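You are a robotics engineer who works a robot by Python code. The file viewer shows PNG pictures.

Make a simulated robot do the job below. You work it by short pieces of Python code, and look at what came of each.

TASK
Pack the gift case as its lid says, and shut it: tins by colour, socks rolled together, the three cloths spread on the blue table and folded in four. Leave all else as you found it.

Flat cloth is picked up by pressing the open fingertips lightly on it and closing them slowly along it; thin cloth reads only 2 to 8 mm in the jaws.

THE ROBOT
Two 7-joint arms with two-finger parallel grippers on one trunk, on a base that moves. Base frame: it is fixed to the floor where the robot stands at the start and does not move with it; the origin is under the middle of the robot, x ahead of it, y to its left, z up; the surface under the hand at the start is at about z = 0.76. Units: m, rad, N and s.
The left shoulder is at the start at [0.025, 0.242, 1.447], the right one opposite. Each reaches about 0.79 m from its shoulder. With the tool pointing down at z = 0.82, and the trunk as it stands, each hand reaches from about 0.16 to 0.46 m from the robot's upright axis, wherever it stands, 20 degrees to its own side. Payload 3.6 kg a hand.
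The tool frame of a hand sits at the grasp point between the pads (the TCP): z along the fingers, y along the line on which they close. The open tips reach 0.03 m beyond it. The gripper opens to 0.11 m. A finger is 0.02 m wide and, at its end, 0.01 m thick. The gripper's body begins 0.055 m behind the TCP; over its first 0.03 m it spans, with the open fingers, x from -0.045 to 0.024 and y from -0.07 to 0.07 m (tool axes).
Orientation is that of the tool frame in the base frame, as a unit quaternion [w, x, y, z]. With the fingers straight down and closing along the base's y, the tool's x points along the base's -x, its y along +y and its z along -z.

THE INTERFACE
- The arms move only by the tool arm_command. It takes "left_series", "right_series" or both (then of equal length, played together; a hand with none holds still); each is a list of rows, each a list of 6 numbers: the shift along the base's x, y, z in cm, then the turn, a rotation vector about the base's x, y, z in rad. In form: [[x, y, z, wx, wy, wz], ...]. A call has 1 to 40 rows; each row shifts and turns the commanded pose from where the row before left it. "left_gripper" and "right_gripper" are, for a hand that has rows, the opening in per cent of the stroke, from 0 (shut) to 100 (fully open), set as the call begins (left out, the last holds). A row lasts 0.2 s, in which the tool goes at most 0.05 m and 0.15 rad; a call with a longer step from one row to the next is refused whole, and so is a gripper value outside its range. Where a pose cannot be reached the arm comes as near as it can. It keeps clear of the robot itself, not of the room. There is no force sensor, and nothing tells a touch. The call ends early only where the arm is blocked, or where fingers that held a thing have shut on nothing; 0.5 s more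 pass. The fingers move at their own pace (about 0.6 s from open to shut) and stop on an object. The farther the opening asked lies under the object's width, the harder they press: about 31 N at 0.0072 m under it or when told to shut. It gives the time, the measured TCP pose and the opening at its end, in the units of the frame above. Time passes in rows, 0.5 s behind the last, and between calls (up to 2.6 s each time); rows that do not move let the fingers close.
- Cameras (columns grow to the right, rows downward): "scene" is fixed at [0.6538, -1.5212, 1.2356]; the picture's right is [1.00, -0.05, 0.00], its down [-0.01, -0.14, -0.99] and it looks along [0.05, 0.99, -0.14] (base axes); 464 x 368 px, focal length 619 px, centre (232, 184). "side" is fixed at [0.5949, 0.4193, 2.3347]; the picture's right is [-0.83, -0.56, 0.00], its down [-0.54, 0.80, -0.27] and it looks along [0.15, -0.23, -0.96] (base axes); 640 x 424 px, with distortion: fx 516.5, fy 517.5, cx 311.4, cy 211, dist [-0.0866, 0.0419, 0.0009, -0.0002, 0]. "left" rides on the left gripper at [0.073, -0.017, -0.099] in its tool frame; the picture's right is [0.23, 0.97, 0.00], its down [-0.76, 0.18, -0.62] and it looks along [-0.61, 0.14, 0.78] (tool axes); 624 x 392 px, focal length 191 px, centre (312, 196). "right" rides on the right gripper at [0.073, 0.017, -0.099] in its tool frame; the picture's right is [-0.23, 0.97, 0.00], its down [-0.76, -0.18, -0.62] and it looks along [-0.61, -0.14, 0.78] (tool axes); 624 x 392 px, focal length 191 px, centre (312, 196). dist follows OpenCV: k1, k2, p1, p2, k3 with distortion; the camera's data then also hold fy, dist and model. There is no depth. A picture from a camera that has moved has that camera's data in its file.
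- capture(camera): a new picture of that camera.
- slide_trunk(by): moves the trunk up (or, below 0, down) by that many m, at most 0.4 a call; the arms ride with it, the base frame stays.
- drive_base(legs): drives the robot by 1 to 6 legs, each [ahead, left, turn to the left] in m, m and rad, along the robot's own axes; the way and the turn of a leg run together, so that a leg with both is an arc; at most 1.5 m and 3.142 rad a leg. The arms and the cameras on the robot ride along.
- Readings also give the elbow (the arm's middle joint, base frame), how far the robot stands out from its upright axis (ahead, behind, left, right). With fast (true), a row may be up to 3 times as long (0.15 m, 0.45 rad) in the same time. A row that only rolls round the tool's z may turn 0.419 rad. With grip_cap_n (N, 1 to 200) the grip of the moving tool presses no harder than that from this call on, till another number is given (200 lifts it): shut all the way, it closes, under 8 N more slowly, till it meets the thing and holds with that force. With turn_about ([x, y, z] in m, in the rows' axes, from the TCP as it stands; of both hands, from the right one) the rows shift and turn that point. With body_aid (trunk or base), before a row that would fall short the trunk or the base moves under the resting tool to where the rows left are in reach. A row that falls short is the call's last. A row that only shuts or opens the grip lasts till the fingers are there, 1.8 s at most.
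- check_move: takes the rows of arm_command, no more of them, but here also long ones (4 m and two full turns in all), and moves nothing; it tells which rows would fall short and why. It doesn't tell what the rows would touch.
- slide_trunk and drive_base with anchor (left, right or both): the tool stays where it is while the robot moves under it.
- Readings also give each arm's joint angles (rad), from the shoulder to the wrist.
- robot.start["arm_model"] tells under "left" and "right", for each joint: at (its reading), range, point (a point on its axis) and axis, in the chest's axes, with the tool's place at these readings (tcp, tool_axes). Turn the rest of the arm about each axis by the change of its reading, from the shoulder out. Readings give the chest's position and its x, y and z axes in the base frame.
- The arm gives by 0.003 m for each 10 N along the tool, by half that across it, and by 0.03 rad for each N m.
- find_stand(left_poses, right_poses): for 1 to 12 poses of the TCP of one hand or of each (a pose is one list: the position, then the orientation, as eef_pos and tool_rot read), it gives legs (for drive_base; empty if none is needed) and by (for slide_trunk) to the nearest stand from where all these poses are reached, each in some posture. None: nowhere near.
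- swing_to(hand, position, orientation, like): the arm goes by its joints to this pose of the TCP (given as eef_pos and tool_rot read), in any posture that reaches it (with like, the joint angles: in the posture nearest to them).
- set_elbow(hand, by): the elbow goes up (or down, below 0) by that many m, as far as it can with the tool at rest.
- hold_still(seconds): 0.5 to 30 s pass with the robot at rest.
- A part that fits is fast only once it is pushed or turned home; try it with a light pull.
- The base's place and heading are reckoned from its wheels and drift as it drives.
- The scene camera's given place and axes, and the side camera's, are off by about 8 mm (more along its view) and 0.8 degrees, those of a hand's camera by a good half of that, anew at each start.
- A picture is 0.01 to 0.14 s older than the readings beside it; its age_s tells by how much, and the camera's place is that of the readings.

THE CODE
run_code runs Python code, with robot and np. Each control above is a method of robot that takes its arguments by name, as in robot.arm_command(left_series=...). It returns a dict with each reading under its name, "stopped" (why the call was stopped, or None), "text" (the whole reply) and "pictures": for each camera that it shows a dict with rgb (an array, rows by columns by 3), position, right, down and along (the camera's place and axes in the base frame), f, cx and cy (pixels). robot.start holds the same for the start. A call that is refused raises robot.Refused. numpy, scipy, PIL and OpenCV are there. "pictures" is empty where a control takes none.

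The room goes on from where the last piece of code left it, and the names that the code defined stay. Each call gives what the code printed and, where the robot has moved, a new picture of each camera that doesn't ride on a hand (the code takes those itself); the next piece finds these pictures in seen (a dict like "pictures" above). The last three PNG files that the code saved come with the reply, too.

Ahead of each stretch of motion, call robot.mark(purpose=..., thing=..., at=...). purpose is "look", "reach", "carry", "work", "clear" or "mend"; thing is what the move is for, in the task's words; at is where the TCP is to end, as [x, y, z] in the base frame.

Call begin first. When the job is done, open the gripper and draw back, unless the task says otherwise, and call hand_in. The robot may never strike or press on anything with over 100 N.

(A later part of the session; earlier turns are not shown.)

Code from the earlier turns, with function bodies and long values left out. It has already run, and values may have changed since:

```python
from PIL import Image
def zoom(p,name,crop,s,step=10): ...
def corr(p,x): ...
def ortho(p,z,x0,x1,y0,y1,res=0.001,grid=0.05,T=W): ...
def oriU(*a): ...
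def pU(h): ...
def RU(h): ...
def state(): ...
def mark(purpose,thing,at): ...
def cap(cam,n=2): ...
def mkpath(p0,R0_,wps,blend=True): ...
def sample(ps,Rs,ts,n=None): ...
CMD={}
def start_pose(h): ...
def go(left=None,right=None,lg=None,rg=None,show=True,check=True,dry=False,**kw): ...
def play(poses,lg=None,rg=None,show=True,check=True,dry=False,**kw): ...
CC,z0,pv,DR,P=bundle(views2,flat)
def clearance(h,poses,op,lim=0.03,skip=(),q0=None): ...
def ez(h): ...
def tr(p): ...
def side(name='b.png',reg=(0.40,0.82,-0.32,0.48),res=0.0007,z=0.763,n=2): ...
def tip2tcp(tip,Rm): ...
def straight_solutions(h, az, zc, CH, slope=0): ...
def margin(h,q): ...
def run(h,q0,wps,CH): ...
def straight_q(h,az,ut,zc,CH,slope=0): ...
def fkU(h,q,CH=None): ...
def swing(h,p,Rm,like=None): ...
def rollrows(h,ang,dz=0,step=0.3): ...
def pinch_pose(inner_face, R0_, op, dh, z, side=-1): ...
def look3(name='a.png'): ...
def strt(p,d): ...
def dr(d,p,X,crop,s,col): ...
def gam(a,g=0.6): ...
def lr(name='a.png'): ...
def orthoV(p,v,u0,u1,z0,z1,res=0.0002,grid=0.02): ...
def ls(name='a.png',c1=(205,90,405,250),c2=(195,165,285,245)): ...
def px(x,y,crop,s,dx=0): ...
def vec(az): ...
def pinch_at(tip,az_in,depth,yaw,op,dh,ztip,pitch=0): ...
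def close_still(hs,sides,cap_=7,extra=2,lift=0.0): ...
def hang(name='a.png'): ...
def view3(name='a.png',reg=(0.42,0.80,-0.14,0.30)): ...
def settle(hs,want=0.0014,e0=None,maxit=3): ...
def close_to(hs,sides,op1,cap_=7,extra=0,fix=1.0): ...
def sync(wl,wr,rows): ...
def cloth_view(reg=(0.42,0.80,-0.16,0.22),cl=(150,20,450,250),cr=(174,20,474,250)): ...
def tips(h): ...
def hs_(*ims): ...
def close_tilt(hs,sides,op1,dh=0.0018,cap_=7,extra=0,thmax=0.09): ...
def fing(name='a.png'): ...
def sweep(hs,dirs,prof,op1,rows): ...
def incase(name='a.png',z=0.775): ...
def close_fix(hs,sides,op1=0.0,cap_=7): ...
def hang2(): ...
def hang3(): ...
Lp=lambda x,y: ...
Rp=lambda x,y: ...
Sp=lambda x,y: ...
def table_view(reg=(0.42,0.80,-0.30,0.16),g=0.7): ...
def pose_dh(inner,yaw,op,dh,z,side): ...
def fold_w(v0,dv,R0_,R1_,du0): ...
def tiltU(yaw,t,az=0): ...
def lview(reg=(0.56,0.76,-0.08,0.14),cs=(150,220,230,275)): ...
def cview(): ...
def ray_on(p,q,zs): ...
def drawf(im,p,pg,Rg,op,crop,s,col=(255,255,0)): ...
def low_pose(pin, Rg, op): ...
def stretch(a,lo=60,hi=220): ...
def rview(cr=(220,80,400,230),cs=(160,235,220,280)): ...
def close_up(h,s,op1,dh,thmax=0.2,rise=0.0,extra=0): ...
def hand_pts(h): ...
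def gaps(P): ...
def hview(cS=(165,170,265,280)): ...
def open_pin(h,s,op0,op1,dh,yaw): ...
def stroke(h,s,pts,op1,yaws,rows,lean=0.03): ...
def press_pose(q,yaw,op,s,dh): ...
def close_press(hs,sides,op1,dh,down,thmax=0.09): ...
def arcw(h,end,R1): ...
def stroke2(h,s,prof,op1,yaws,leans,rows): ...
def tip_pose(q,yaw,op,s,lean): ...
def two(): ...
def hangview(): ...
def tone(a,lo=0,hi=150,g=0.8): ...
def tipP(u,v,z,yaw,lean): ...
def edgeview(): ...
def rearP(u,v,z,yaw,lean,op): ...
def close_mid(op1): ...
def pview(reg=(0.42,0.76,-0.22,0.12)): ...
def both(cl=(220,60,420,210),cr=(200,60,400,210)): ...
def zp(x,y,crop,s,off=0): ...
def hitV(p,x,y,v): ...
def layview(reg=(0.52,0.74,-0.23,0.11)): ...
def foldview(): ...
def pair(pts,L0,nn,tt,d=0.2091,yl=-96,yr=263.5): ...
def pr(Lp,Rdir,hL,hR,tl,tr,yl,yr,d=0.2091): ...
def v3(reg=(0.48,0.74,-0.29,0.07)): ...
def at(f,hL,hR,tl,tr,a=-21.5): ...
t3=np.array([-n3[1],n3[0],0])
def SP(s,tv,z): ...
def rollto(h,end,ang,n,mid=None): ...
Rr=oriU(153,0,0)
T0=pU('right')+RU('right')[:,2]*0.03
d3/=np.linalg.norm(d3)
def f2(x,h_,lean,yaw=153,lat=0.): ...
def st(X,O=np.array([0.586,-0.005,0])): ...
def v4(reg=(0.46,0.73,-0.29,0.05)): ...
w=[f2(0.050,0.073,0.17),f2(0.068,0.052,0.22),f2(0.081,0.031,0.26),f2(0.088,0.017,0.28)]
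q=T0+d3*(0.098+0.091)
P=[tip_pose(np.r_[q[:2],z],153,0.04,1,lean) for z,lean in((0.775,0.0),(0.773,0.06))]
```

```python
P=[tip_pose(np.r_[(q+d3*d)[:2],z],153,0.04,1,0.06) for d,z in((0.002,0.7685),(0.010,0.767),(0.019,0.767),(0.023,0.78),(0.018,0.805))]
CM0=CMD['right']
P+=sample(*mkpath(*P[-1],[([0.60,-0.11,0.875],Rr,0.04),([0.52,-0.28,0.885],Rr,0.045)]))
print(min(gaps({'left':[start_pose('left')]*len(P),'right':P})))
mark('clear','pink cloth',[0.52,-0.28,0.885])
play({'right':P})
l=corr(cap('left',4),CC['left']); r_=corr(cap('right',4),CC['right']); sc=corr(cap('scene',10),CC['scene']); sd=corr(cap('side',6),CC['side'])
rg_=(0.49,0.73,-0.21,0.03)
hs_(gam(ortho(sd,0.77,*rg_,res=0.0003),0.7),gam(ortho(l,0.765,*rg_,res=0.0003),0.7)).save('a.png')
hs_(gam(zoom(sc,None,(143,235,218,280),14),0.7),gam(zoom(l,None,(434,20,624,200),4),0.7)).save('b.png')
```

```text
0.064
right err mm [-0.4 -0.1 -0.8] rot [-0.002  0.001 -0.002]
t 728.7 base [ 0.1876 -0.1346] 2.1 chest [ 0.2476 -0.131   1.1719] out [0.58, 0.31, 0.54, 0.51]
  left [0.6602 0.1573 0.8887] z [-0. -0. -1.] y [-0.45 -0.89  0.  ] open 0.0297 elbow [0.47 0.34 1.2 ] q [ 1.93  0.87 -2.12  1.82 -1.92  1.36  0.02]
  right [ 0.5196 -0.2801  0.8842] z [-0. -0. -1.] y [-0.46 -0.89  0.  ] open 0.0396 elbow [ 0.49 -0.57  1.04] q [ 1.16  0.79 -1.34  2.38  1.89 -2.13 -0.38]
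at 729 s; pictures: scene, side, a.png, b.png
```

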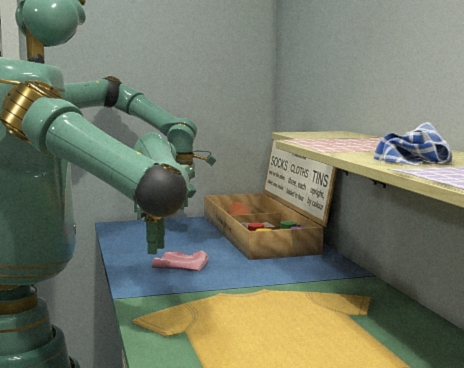

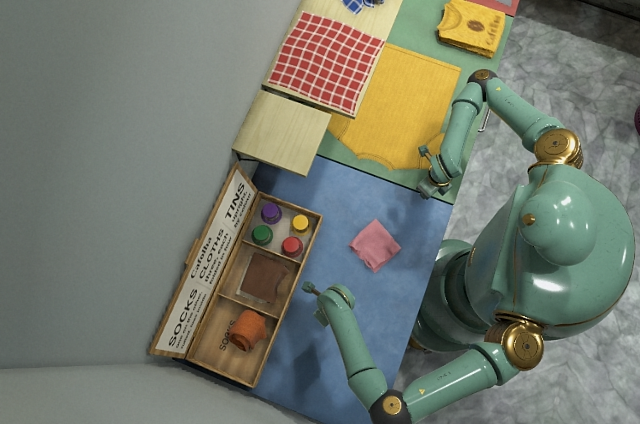

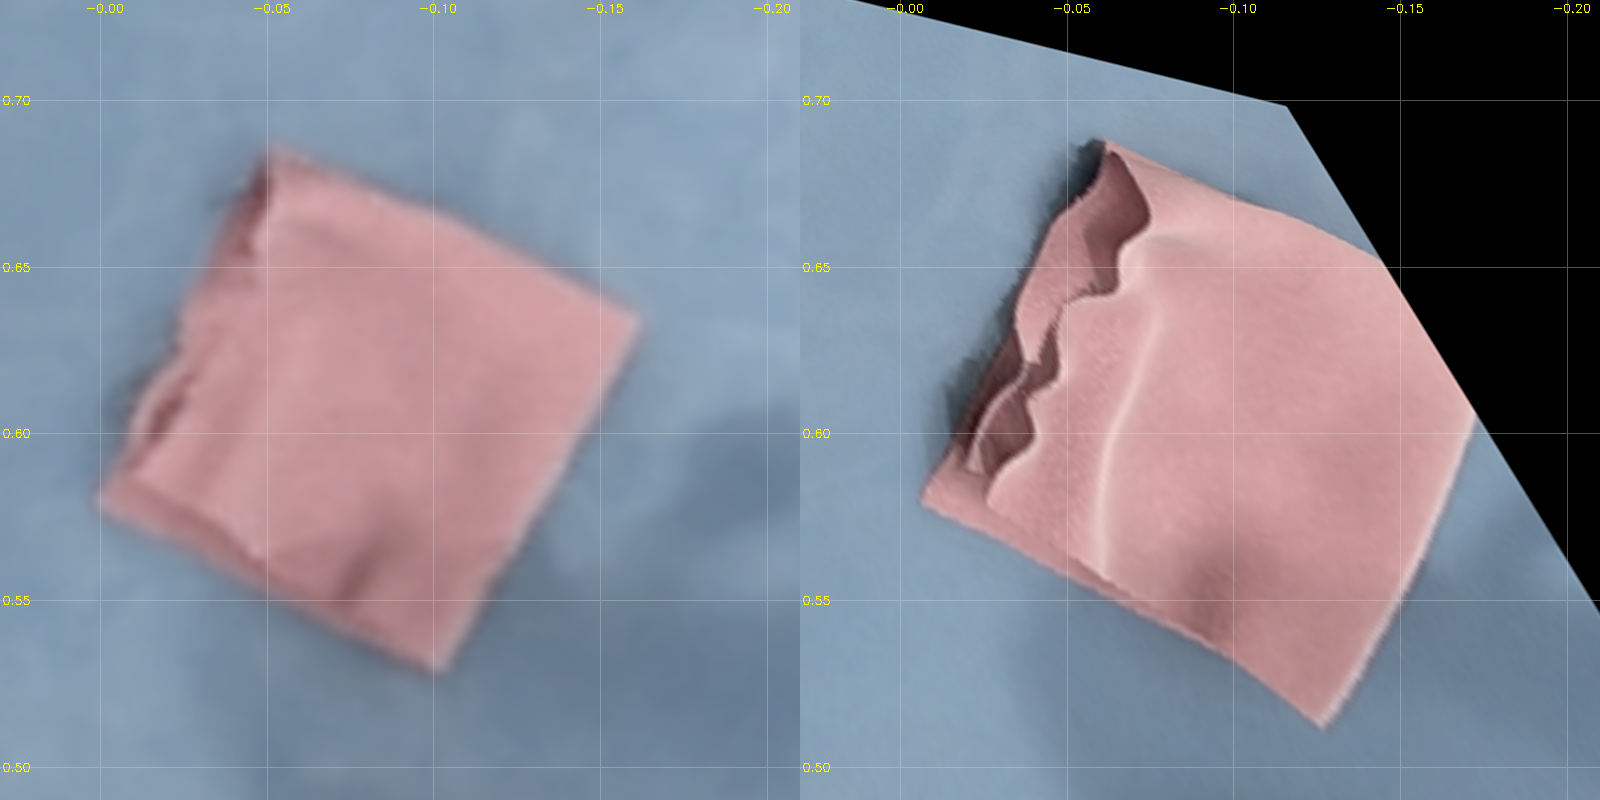

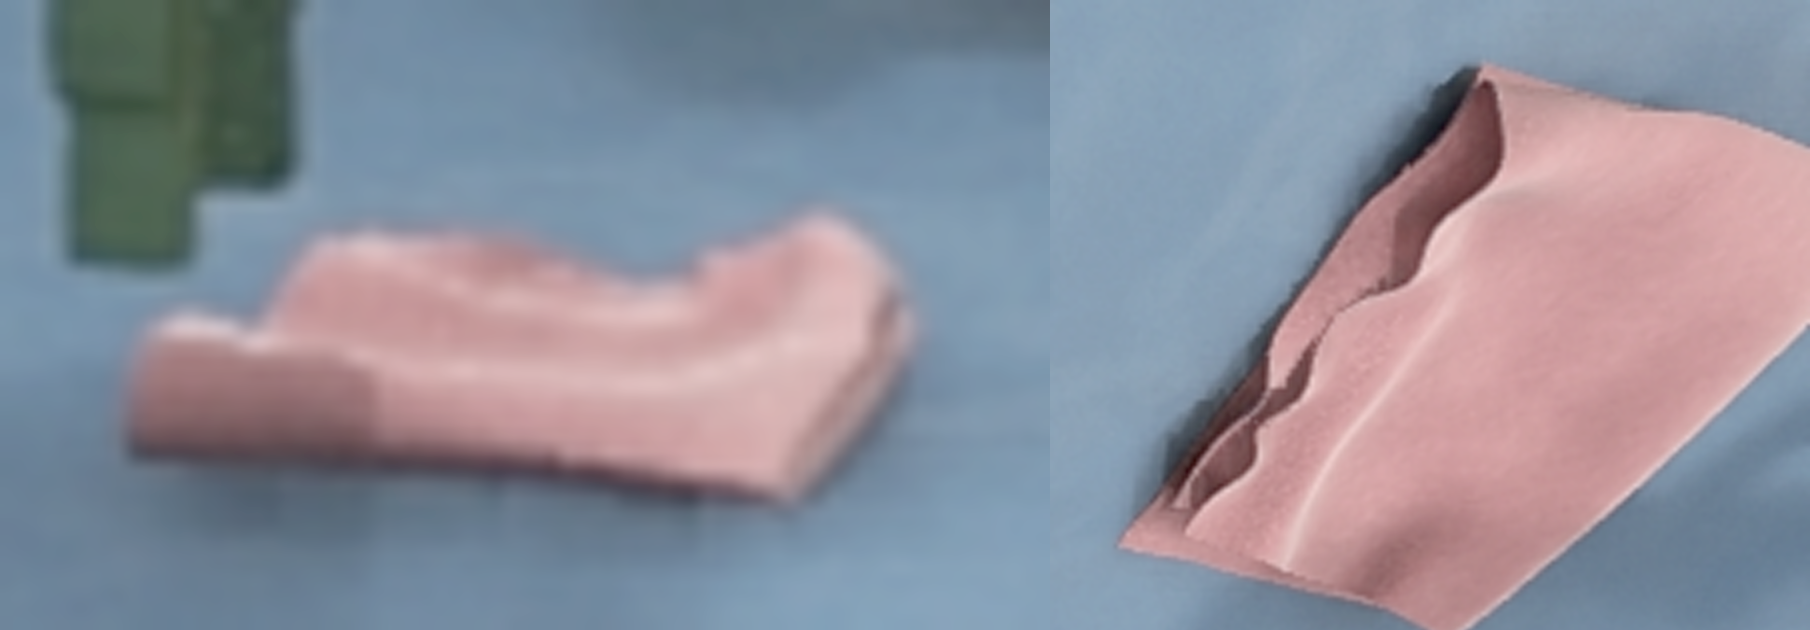

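```python
E=np.array([0.634,-0.033])
p,Rm,sL=pinch_at(E,243,0.032,-207,0.040,0.0028,0.7635); print(p,sL)
mark('reach','pink cloth',p)
go(left=[(p+[0.005,0.02,0.06],Rm,0.045),(p+[0,0,0.03],Rm,0.03)],lg=0.040)
l=corr(cap('left',4),CC['left'])
im=Image.fromarray(np.uint8(gam(ortho(l,0.763,*rg_,res=0.0003),0.7)))
from PIL import ImageDraw
dr=ImageDraw.Draw(im)
for s_ in(1,-1):
    c=[p+Rm@np.array([x,s_*y,0.03]) for x,y in((-0.01,0.02),(0.01,0.02),(0.01,0.03),(-0.01,0.03),(-0.01,0.02))]
    dr.line([((rg_[3]-a[1])/0.0003,(rg_[1]-a[0])/0.0003) for a in c],fill=(255,255,0),width=2)
hs_(np.array(im),gam(zoom(l,None,(200,40,440,240),4),0.7)).save('a.png')
```

```text
[ 0.6293 -0.0423  0.7924] 1
left err mm [ 0.1  1.3 -1.5] rot [-0.     0.001  0.006]
t 730.4 base [ 0.1876 -0.1346] 2.0 chest [ 0.2472 -0.1315  1.1719] out [0.54, 0.31, 0.4, 0.51]
  left [ 0.6293 -0.041   0.8209] z [-0.03 -0.05 -1.  ] y [-0.45 -0.89  0.05] open 0.0399 elbow [0.55 0.22 1.14] q [ 1.66  0.39 -2.    1.74 -2.05  1.29  0.52]
  right [ 0.5195 -0.2805  0.8842] z [-0. -0. -1.] y [-0.46 -0.89  0.  ] open 0.0396 elbow [ 0.49 -0.57  1.04] q [ 1.16  0.79 -1.35  2.38  1.89 -2.13 -0.38]
at 730 s; pictures: scene, side, a.png
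```

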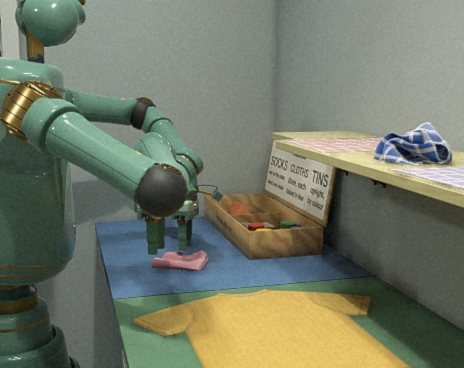

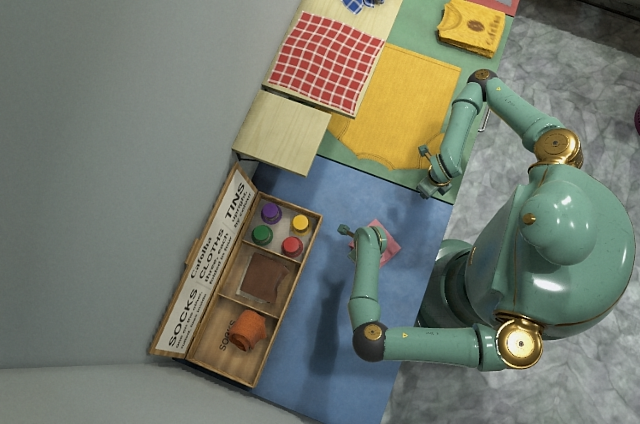

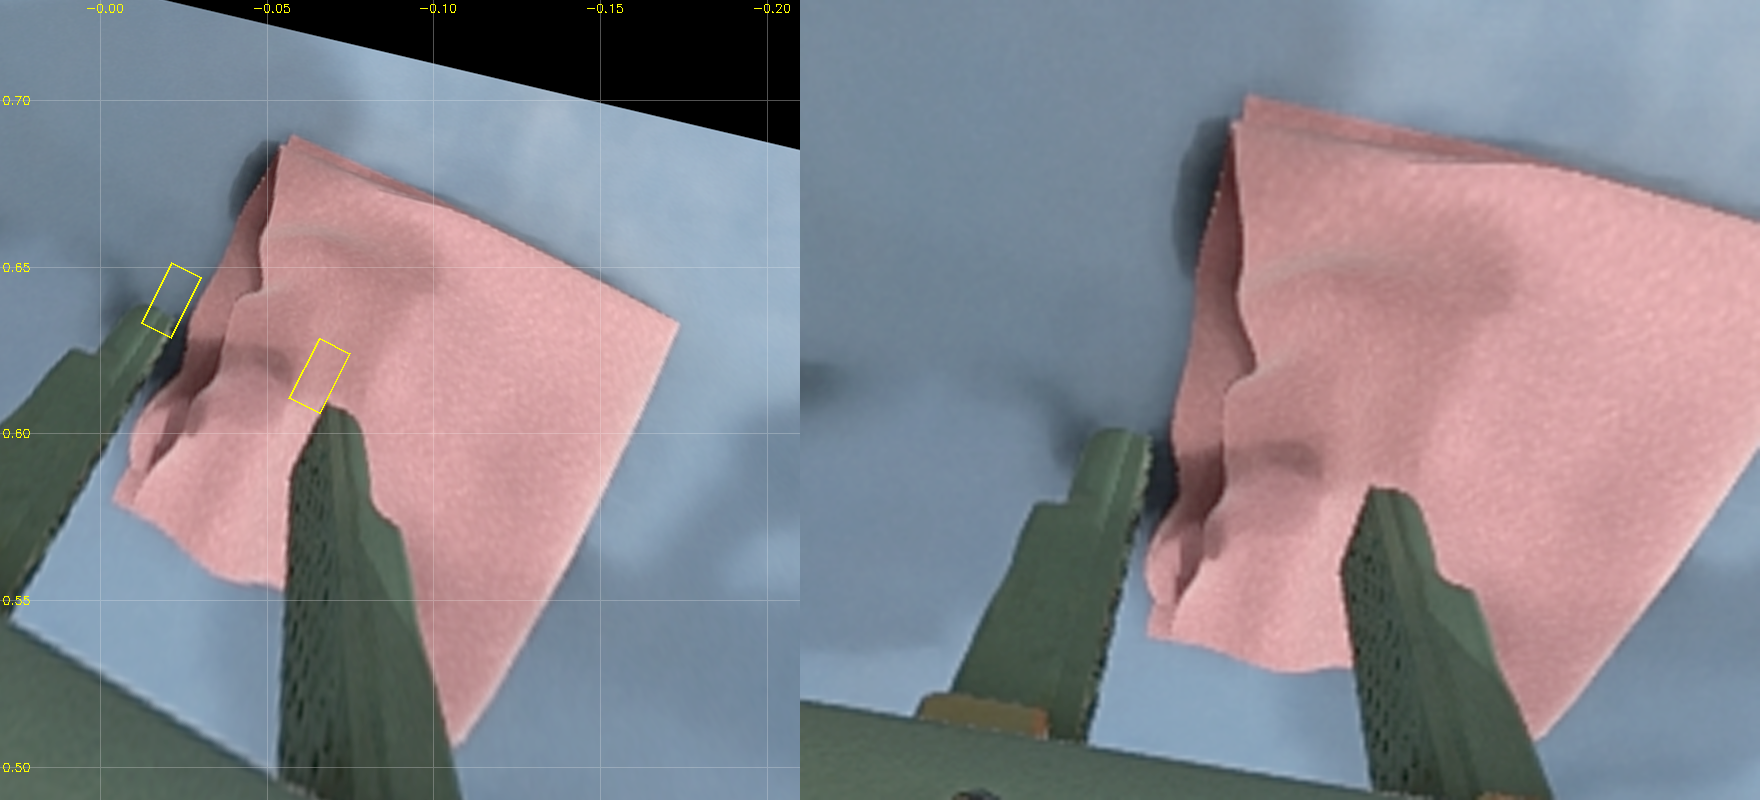

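```python
p=p+t3*0.0015
go(left=[(p+[0,0,0.008],Rm,0.02),(p,Rm,0.007)],show=False)
settle(['left'],want=0.0025,e0={'left':-0.0009,'right':-0.0009})
state()
for s_ in (1,-1): print(s_,(pU('left')+RU('left')@np.array([0,s_*0.02,0.03])).round(4))
def lz():
    l=corr(cap('left',4),CC['left']); sc=corr(cap('scene',10),CC['scene'])
    hs_(gam(zoom(sc,None,(143,230,218,280),12),0.7),gam(zoom(l,None,(240,70,420,220),5),0.7)).save('a.png'); return l,sc
l,sc=lz()
```

```text
give mm {'left': np.float64(1.4)}
give mm {'left': np.float64(2.4)}
t 731.7 base [ 0.1876 -0.1346] 2.1 chest [ 0.2472 -0.1313  1.1709] out [0.54, 0.31, 0.4, 0.51]
  left [ 0.629  -0.0397  0.7928] z [-0.02 -0.05 -1.  ] y [-0.45 -0.89  0.05] open 0.0399 elbow [0.55 0.21 1.12] q [ 1.62  0.37 -2.04  1.69 -2.06  1.23  0.53]
  right [ 0.5191 -0.2805  0.8844] z [-0. -0. -1.] y [-0.46 -0.89  0.  ] open 0.0396 elbow [ 0.49 -0.57  1.04] q [ 1.16  0.79 -1.35  2.38  1.9  -2.14 -0.38]
1 [ 0.6193 -0.059   0.7639]
-1 [ 0.6373 -0.0233  0.7618]
at 732 s; pictures: scene, side, a.png
```

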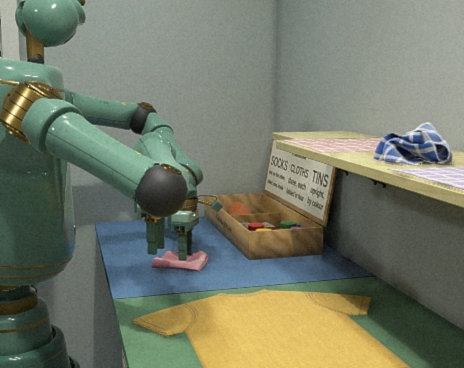

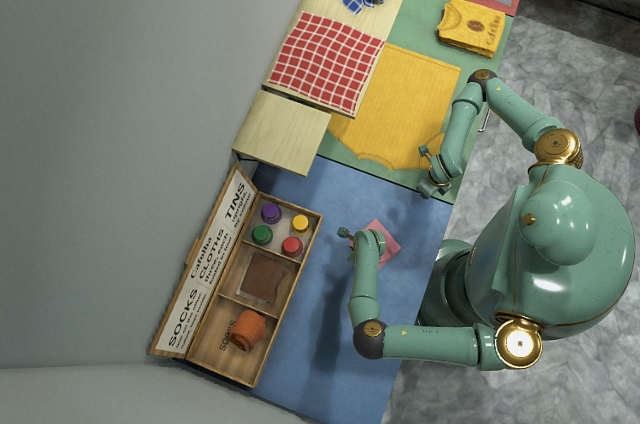

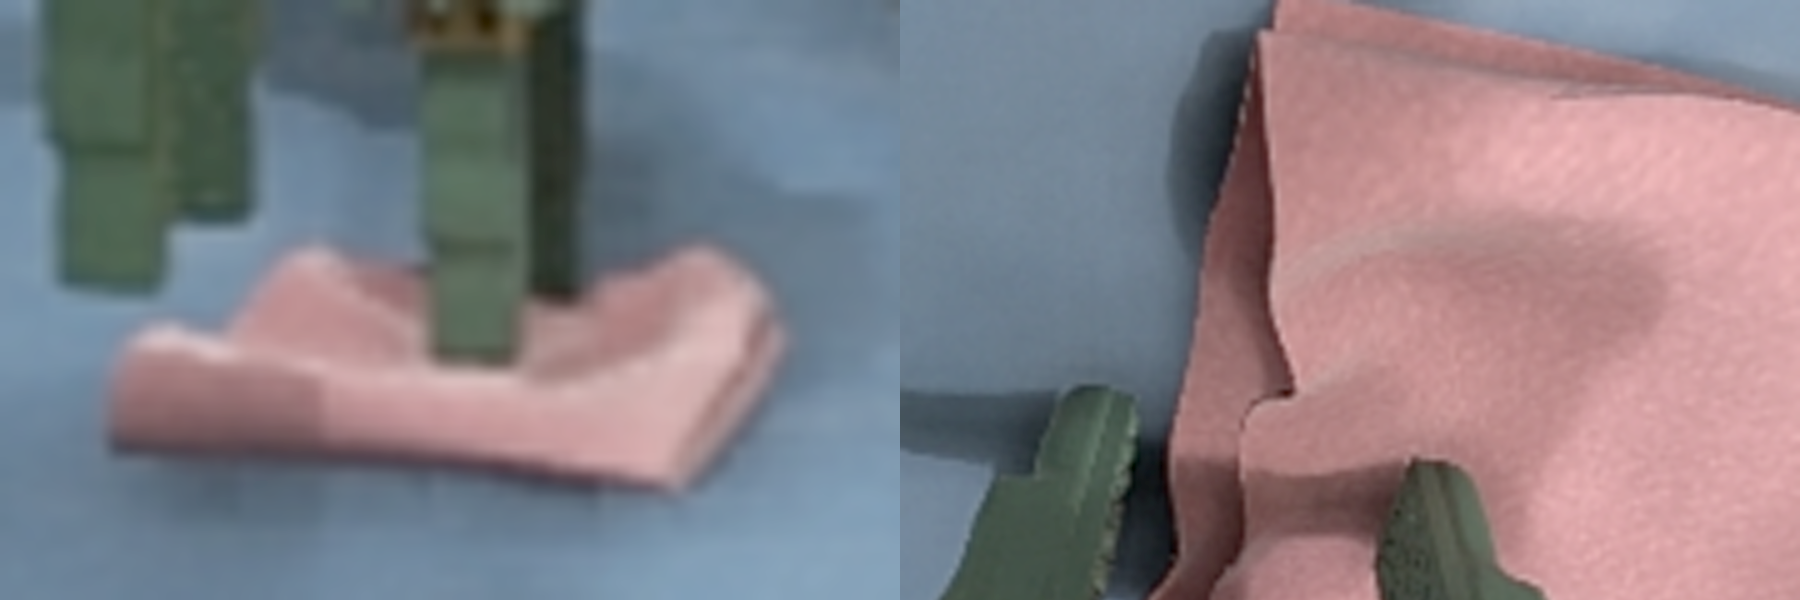

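```python
mark('work','pink cloth',pU('left')-t3*0.017)
try:
    close_tilt(['left'],{'left':sL},0.016,dh=0.0022)
except RuntimeError as e: print(e)
l,sc=lz()
hs_(gam(zoom(l,None,(270,100,380,220),9),0.6)).save('b.png')
```

```text
left err mm [0.8 1.5 1.1] rot [-0.006  0.002 -0.001]
t 734.1 base [ 0.1876 -0.1346] 2.1 chest [ 0.2473 -0.1315  1.1708] out [0.54, 0.31, 0.4, 0.51]
  left [ 0.6257 -0.0494  0.7928] z [-0.04 -0.08 -1.  ] y [-0.45 -0.89  0.08] open 0.0147 elbow [0.55 0.21 1.12] q [ 1.61  0.36 -2.02  1.69 -2.04  1.22  0.53]
  right [ 0.5192 -0.2805  0.8842] z [-0. -0. -1.] y [-0.46 -0.89  0.  ] open 0.0396 elbow [ 0.49 -0.57  1.04] q [ 1.16  0.79 -1.35  2.38  1.9  -2.14 -0.38]
at 734 s; pictures: scene, side, a.png, b.png
```

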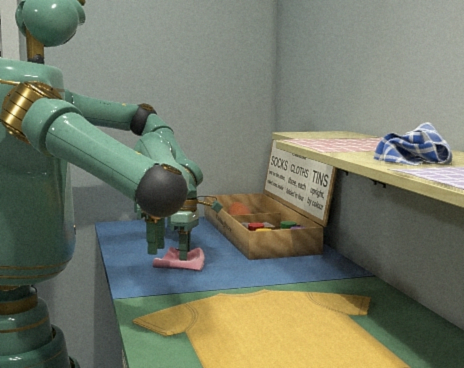

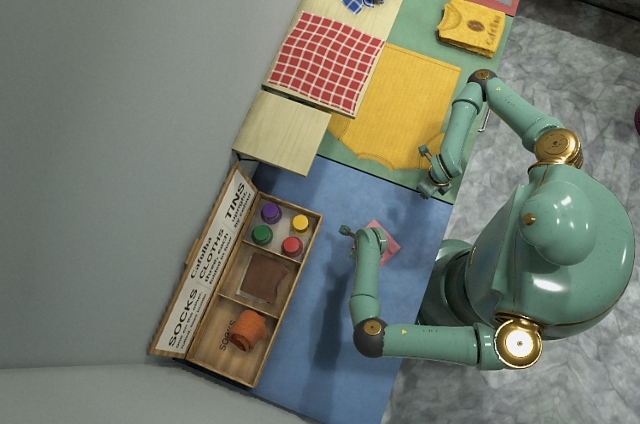

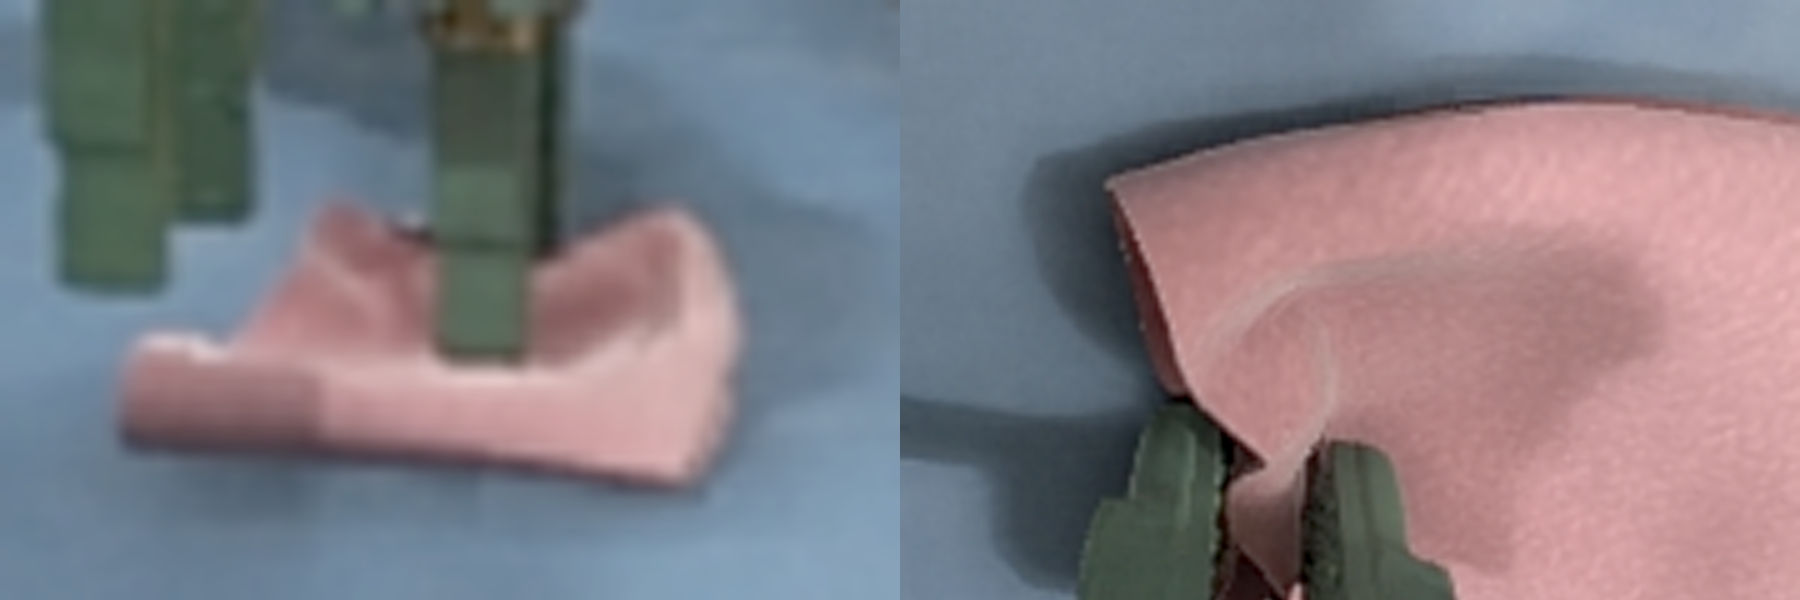

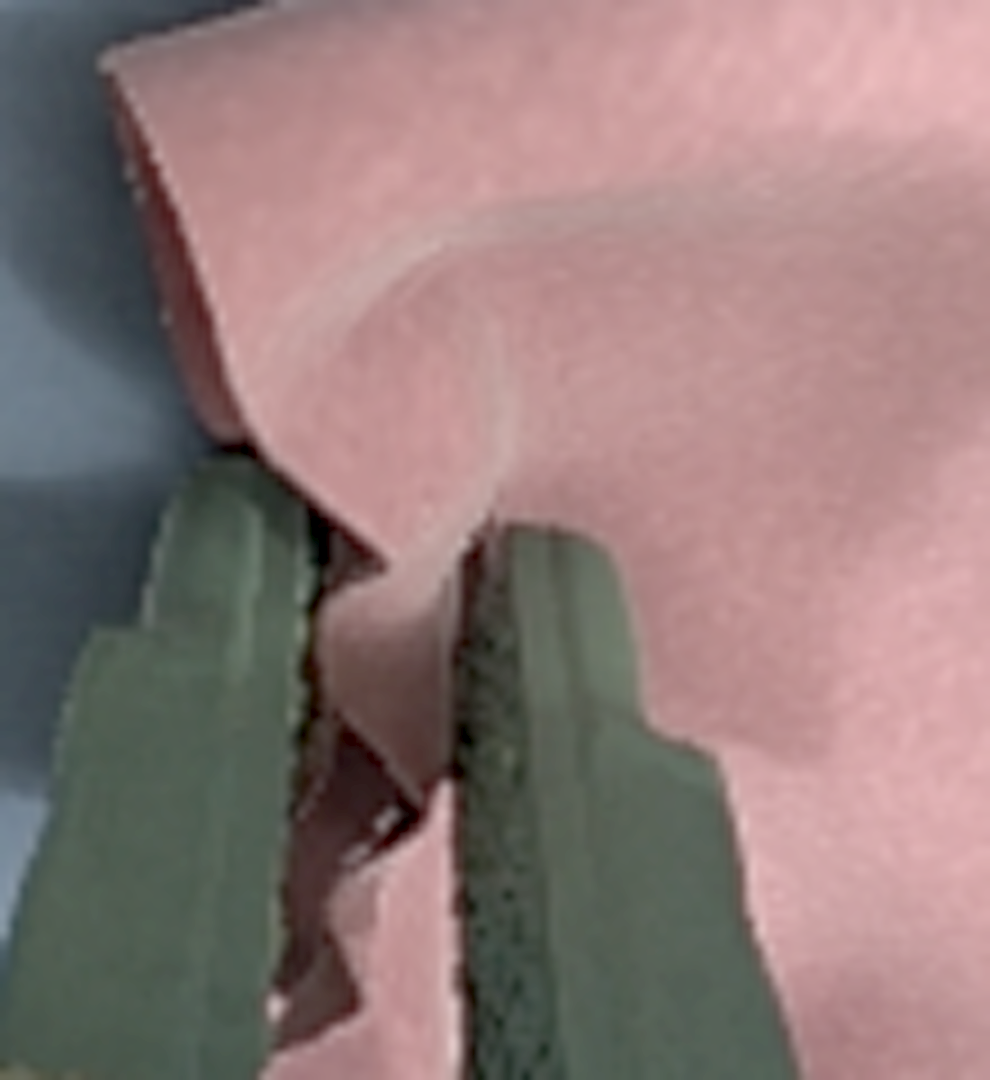

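```python
try:
    close_tilt(['left'],{'left':sL},0.0,dh=0.001)
except RuntimeError as e: print(e)
l,sc=lz()
print(oriU(-90,0,34).round(2))
```

```text
left err mm [0.8 1.5 1.1] rot [-0.003 -0.001 -0.001]
t 735.3 base [ 0.1876 -0.1346] 2.0 chest [ 0.2474 -0.1314  1.1708] out [0.54, 0.31, 0.39, 0.51]
  left [ 0.6235 -0.0537  0.7932] z [-0.03 -0.07 -1.  ] y [-0.45 -0.89  0.08] open 0.0039 elbow [0.55 0.2  1.12] q [ 1.61  0.35 -2.02  1.69 -2.05  1.22  0.54]
  right [ 0.5193 -0.2804  0.8842] z [-0. -0. -1.] y [-0.46 -0.89  0.  ] open 0.0396 elbow [ 0.49 -0.57  1.04] q [ 1.16  0.79 -1.35  2.38  1.9  -2.14 -0.38]
[[-0.    0.83  0.56]
 [ 1.    0.    0.  ]
 [ 0.    0.56 -0.83]]
at 735 s; pictures: scene, side, a.png
```

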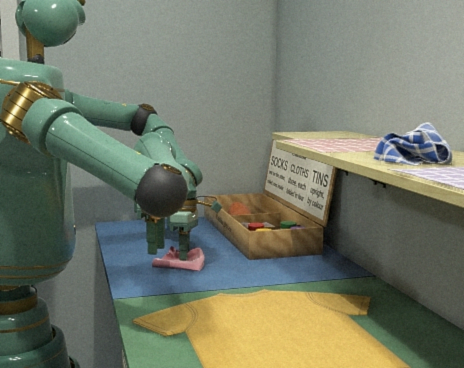

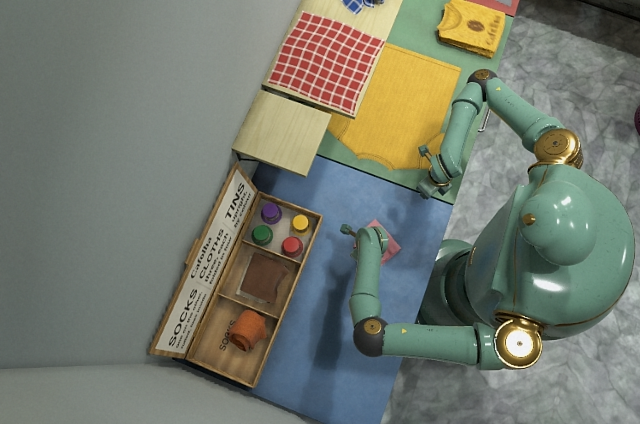

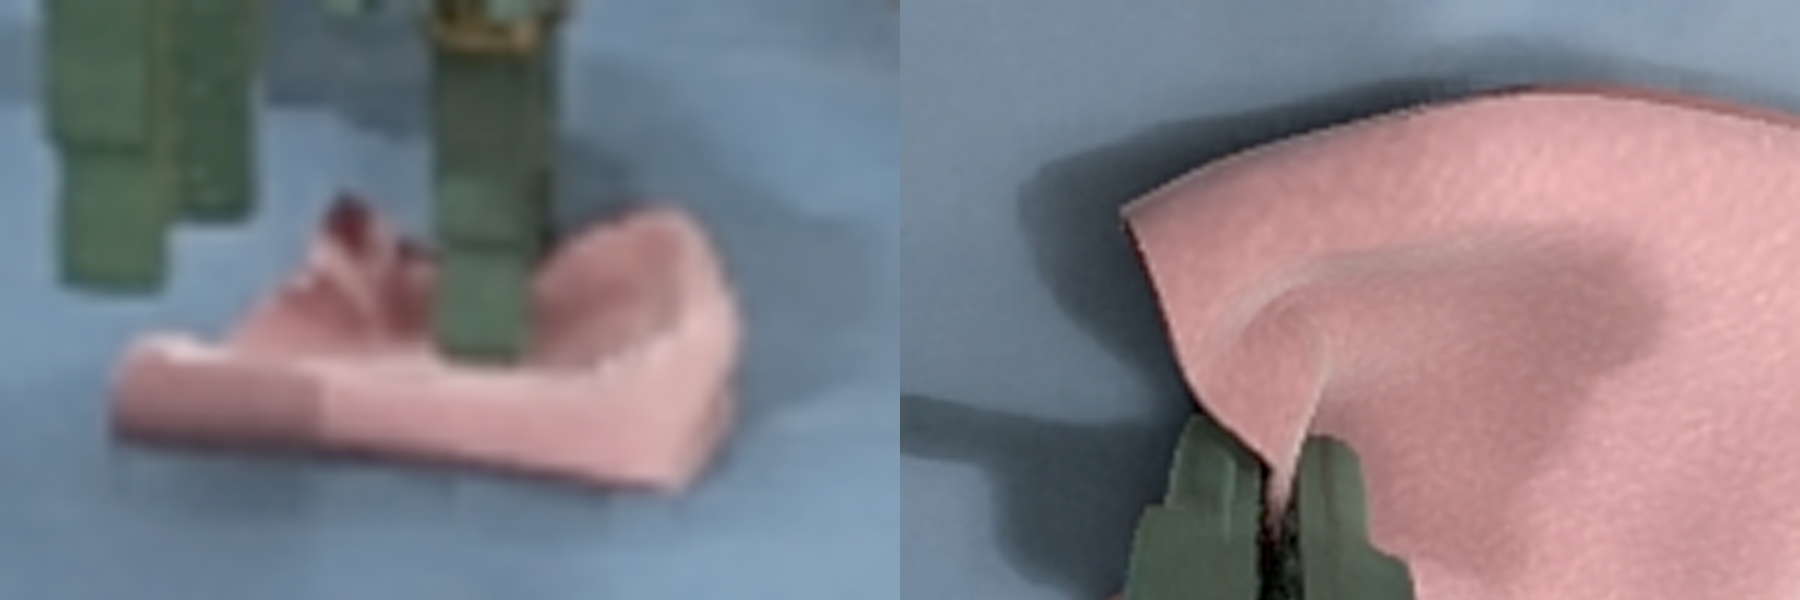

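```python
mark('carry','pink cloth',[0.86,0.141,0.835])
w=[([0.623,-0.056,0.81],oriU(-207,0,0),0.02),([0.622,-0.055,0.86],oriU(-203,0,0),0.03),([0.63,-0.03,0.925],oriU(-185,0,0),0.035)]
go(left=w,lg=0,grip_cap_n=12)
l=corr(cap('left',3),CC['left']); r_=corr(cap('right',3),CC['right']); sc=corr(cap('scene',8),CC['scene'])
hs_(gam(zoom(sc,None,(145,200,220,275),11),0.7),gam(zoom(l,None,(230,40,410,210),5),0.7)).save('a.png')
hs_(gam(zoom(r_,None,(0,0,250,250),4),0.7)).save('b.png')
```

```text
left err mm [-0.5  0.9 -0.7] rot [0.002 0.002 0.   ]
t 736.9 base [ 0.1876 -0.1347] 2.0 chest [ 0.248  -0.1315  1.1707] out [0.55, 0.31, 0.42, 0.51]
  left [ 0.6295 -0.0291  0.9243] z [-0.  0. -1.] y [-0.09 -1.   -0.  ] open 0.0036 elbow [0.54 0.23 1.2 ] q [ 1.87  0.46 -1.91  1.89 -1.97  1.51  0.84]
  right [ 0.5197 -0.2808  0.8839] z [-0. -0. -1.] y [-0.46 -0.89  0.  ] open 0.0396 elbow [ 0.49 -0.57  1.04] q [ 1.16  0.79 -1.35  2.38  1.9  -2.14 -0.38]
at 738 s; pictures: scene, side, a.png, b.png
```

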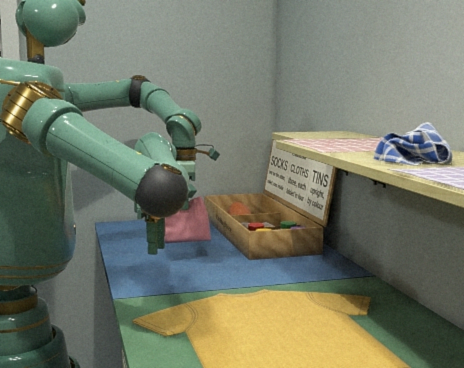

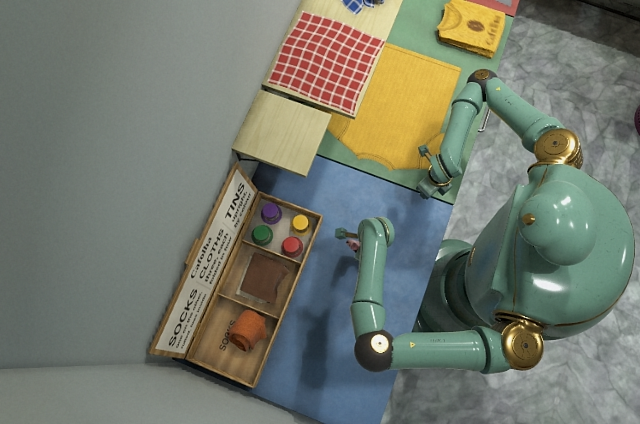

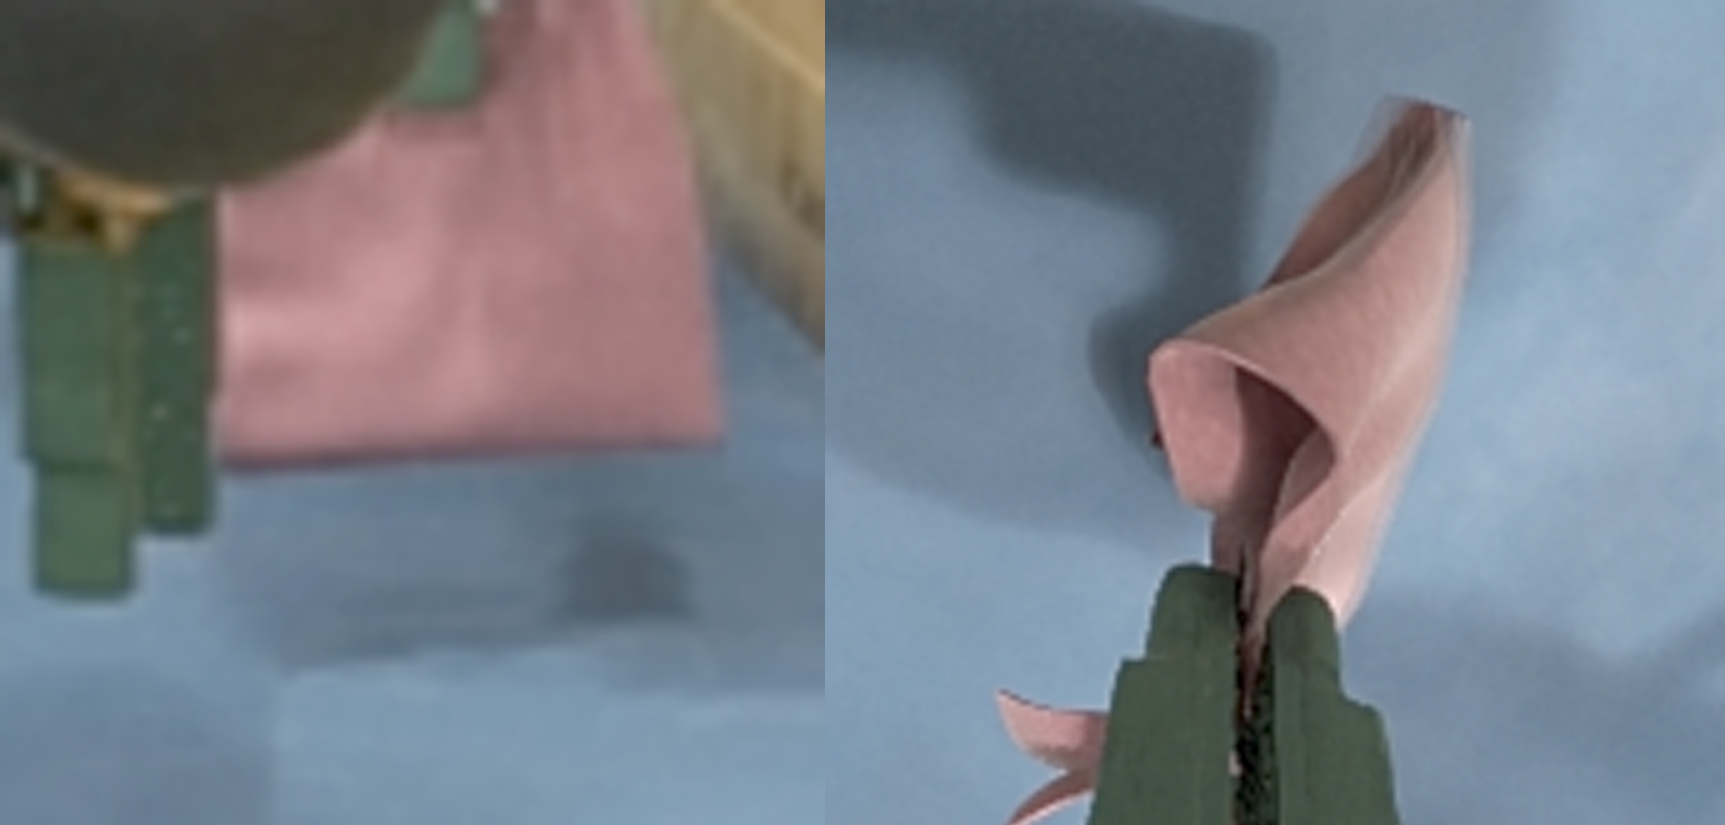

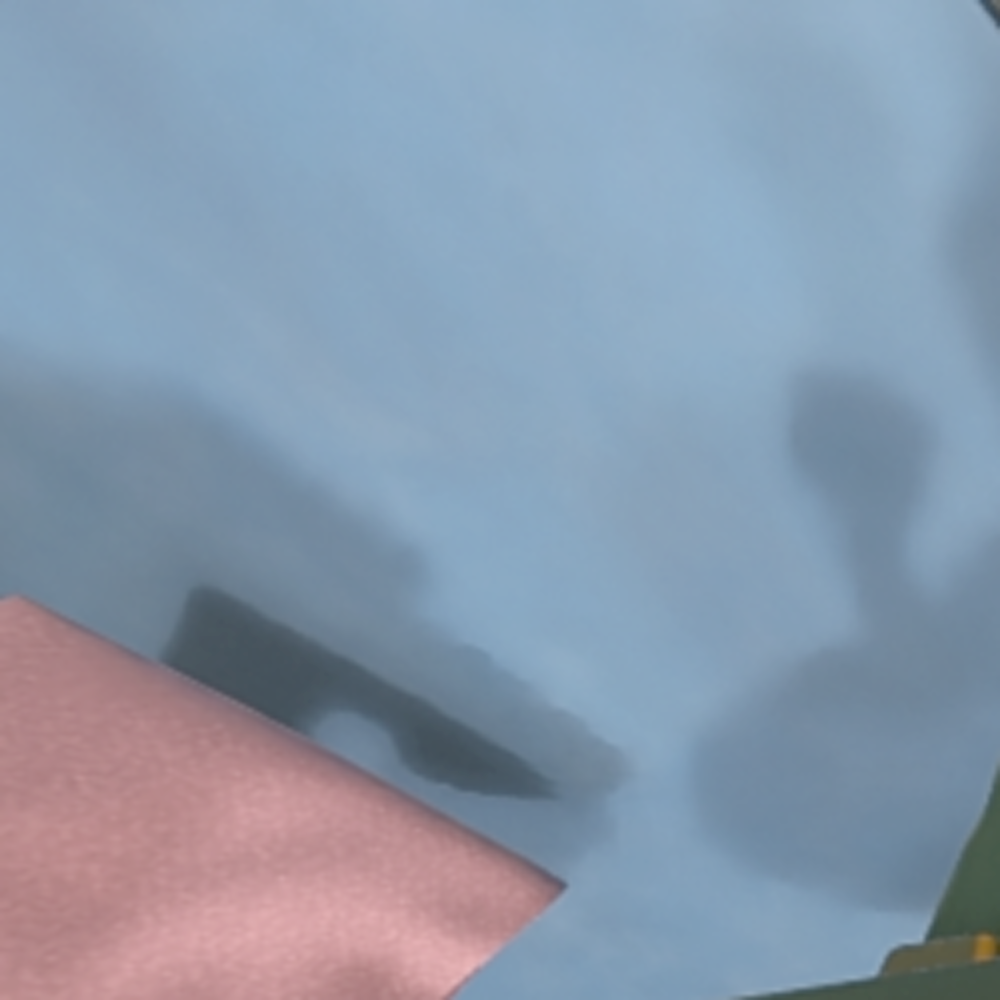

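```python
def TP(u,z,deg,v=0.141): return tipP(u,v,z,-90,-np.radians(deg))
wA=[([0.68,0.06,0.975],oriU(-145,0,0),0.045),([0.76,0.125,1.0],oriU(-105,0,10),0.045),(*TP(0.885,0.968,28),0.04),(*TP(0.930,0.915,34),0.025)]
wB=[(*TP(0.930,0.880,33),0.02),(*TP(0.905,0.843,25),0.02),(*TP(0.882,0.818,19),0.02),(*TP(0.870,0.806,17),0.015)]
PA=sample(*mkpath(*start_pose('left'),wA)); PB=sample(*mkpath(*PA[-1],wB)); print(len(PA),len(PB))
o=clearance('left',PA+PB,0.004); print(max(x[2][3][1] for x in o),[x[1][[4,6]].round(2).tolist() for x in o][::3])
play({'left':PA+PB},dry=True)
l=corr(cap('left',3),CC['left']); sd=corr(cap('side',5),CC['side'])
hs_(gam(ortho(sd,0.79,0.77,1.02,0.0,0.28,res=0.00032),0.7),gam(zoom(l,None,(230,40,410,240),4),0.7)).save('a.png')
```

```text
17 7
left 24 rows; ik err 0.0001 end q [ 1.52  0.43 -1.71  0.87 -2.04  1.18  1.73] elbow [0.54 0.23 1.1 ] {}
0.307912570031359 [[-1.96, 0.9], [-1.94, 1.08], [-1.94, 1.28], [-1.97, 1.52], [-2.08, 1.78], [-2.17, 1.9], [-2.16, 1.88], [-2.06, 1.75]]
CHECK 24 rows: every row is in reach
at 738 s; pictures: scene, side, a.png
```

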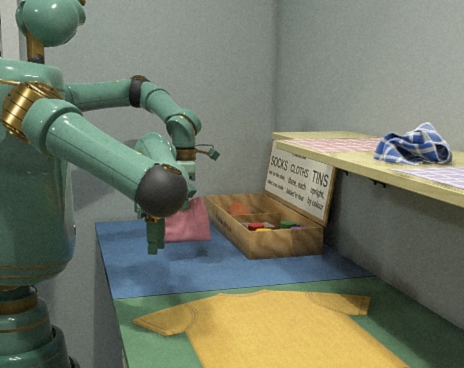

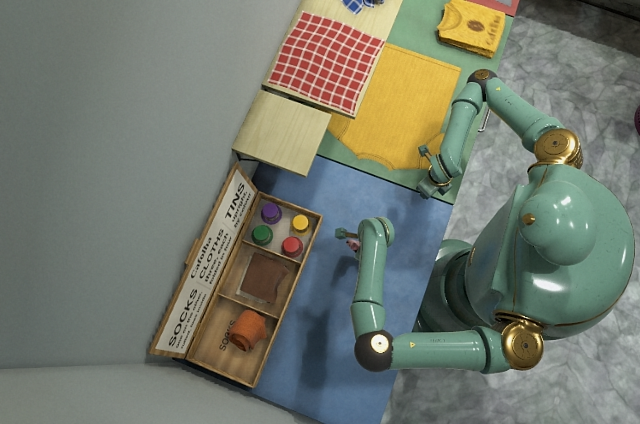

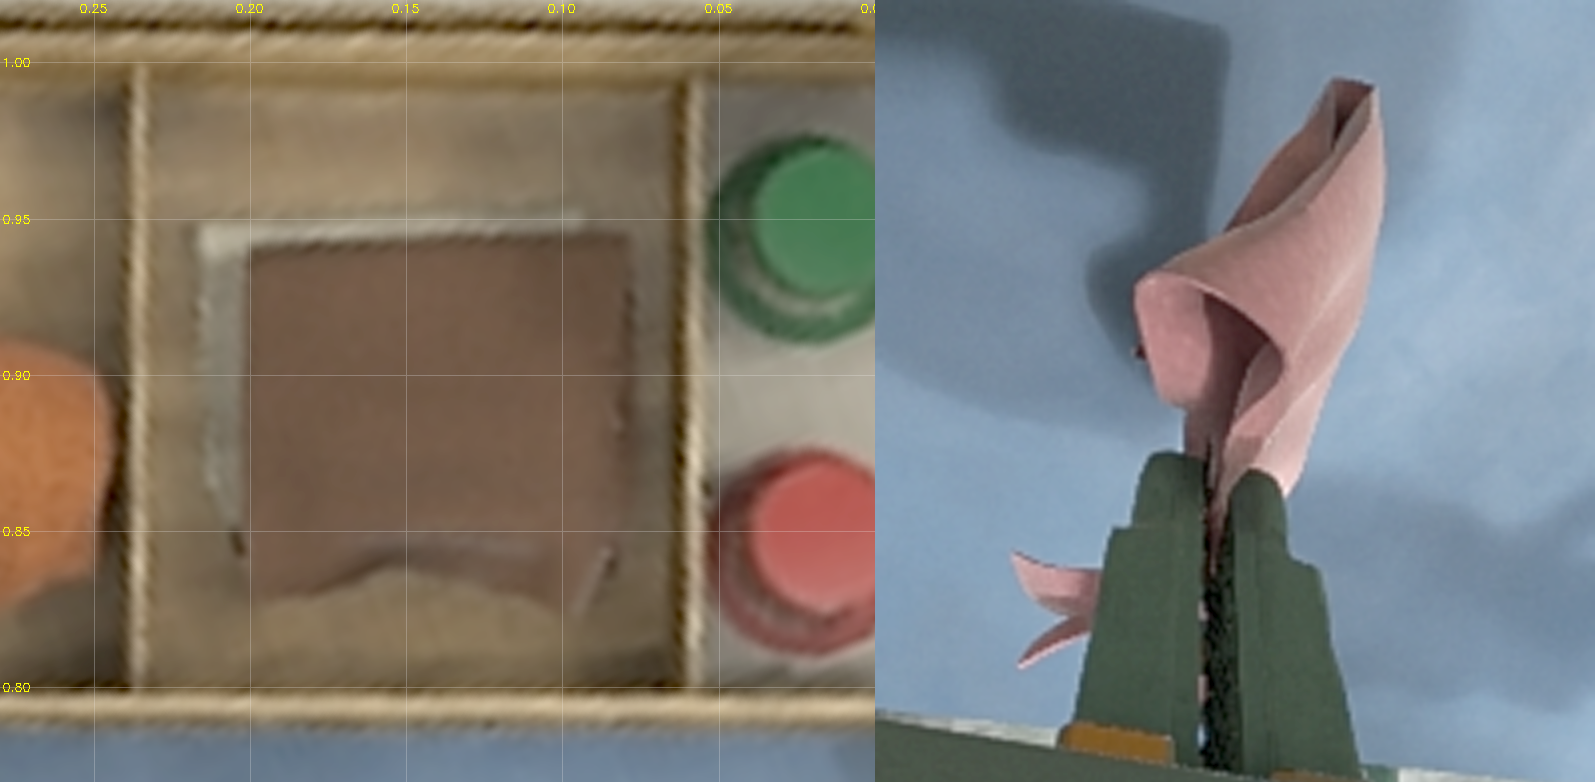

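```python
play({'left':PA})
l=corr(cap('left',2),CC['left']); sc=corr(cap('scene',6),CC['scene']); sd=corr(cap('side',4),CC['side'])
l=corr(cap('left',3),CC['left'])
hs_(gam(zoom(l,None,(170,0,470,240),3),0.7),gam(zoom(sc,None,(215,170,305,250),9),0.7)).save('a.png')
hs_(gam(ortho(sd,0.79,0.77,1.02,0.0,0.28,res=0.00032),0.7),gam(ortho(l,0.79,0.77,1.02,0.0,0.28,res=0.00032),0.7)).save('b.png')
```

```text
left err mm [-0.2  1.8 -0.9] rot [ 0.     0.004 -0.   ]
t 741.7 base [ 0.1876 -0.1346] 2.0 chest [ 0.2475 -0.1314  1.1713] out [0.76, 0.31, 0.43, 0.51]
  left [0.913  0.1428 0.939 ] z [ 0.56 -0.   -0.83] y [ 0.83 -0.    0.56] open 0.0033 elbow [0.54 0.25 1.14] q [ 1.65  0.5  -1.66  1.   -2.17  1.06  1.89]
  right [ 0.5197 -0.2806  0.8841] z [-0. -0. -1.] y [-0.46 -0.89  0.  ] open 0.0396 elbow [ 0.49 -0.57  1.04] q [ 1.16  0.79 -1.35  2.38  1.89 -2.14 -0.38]
at 743 s; pictures: scene, side, a.png, b.png
```

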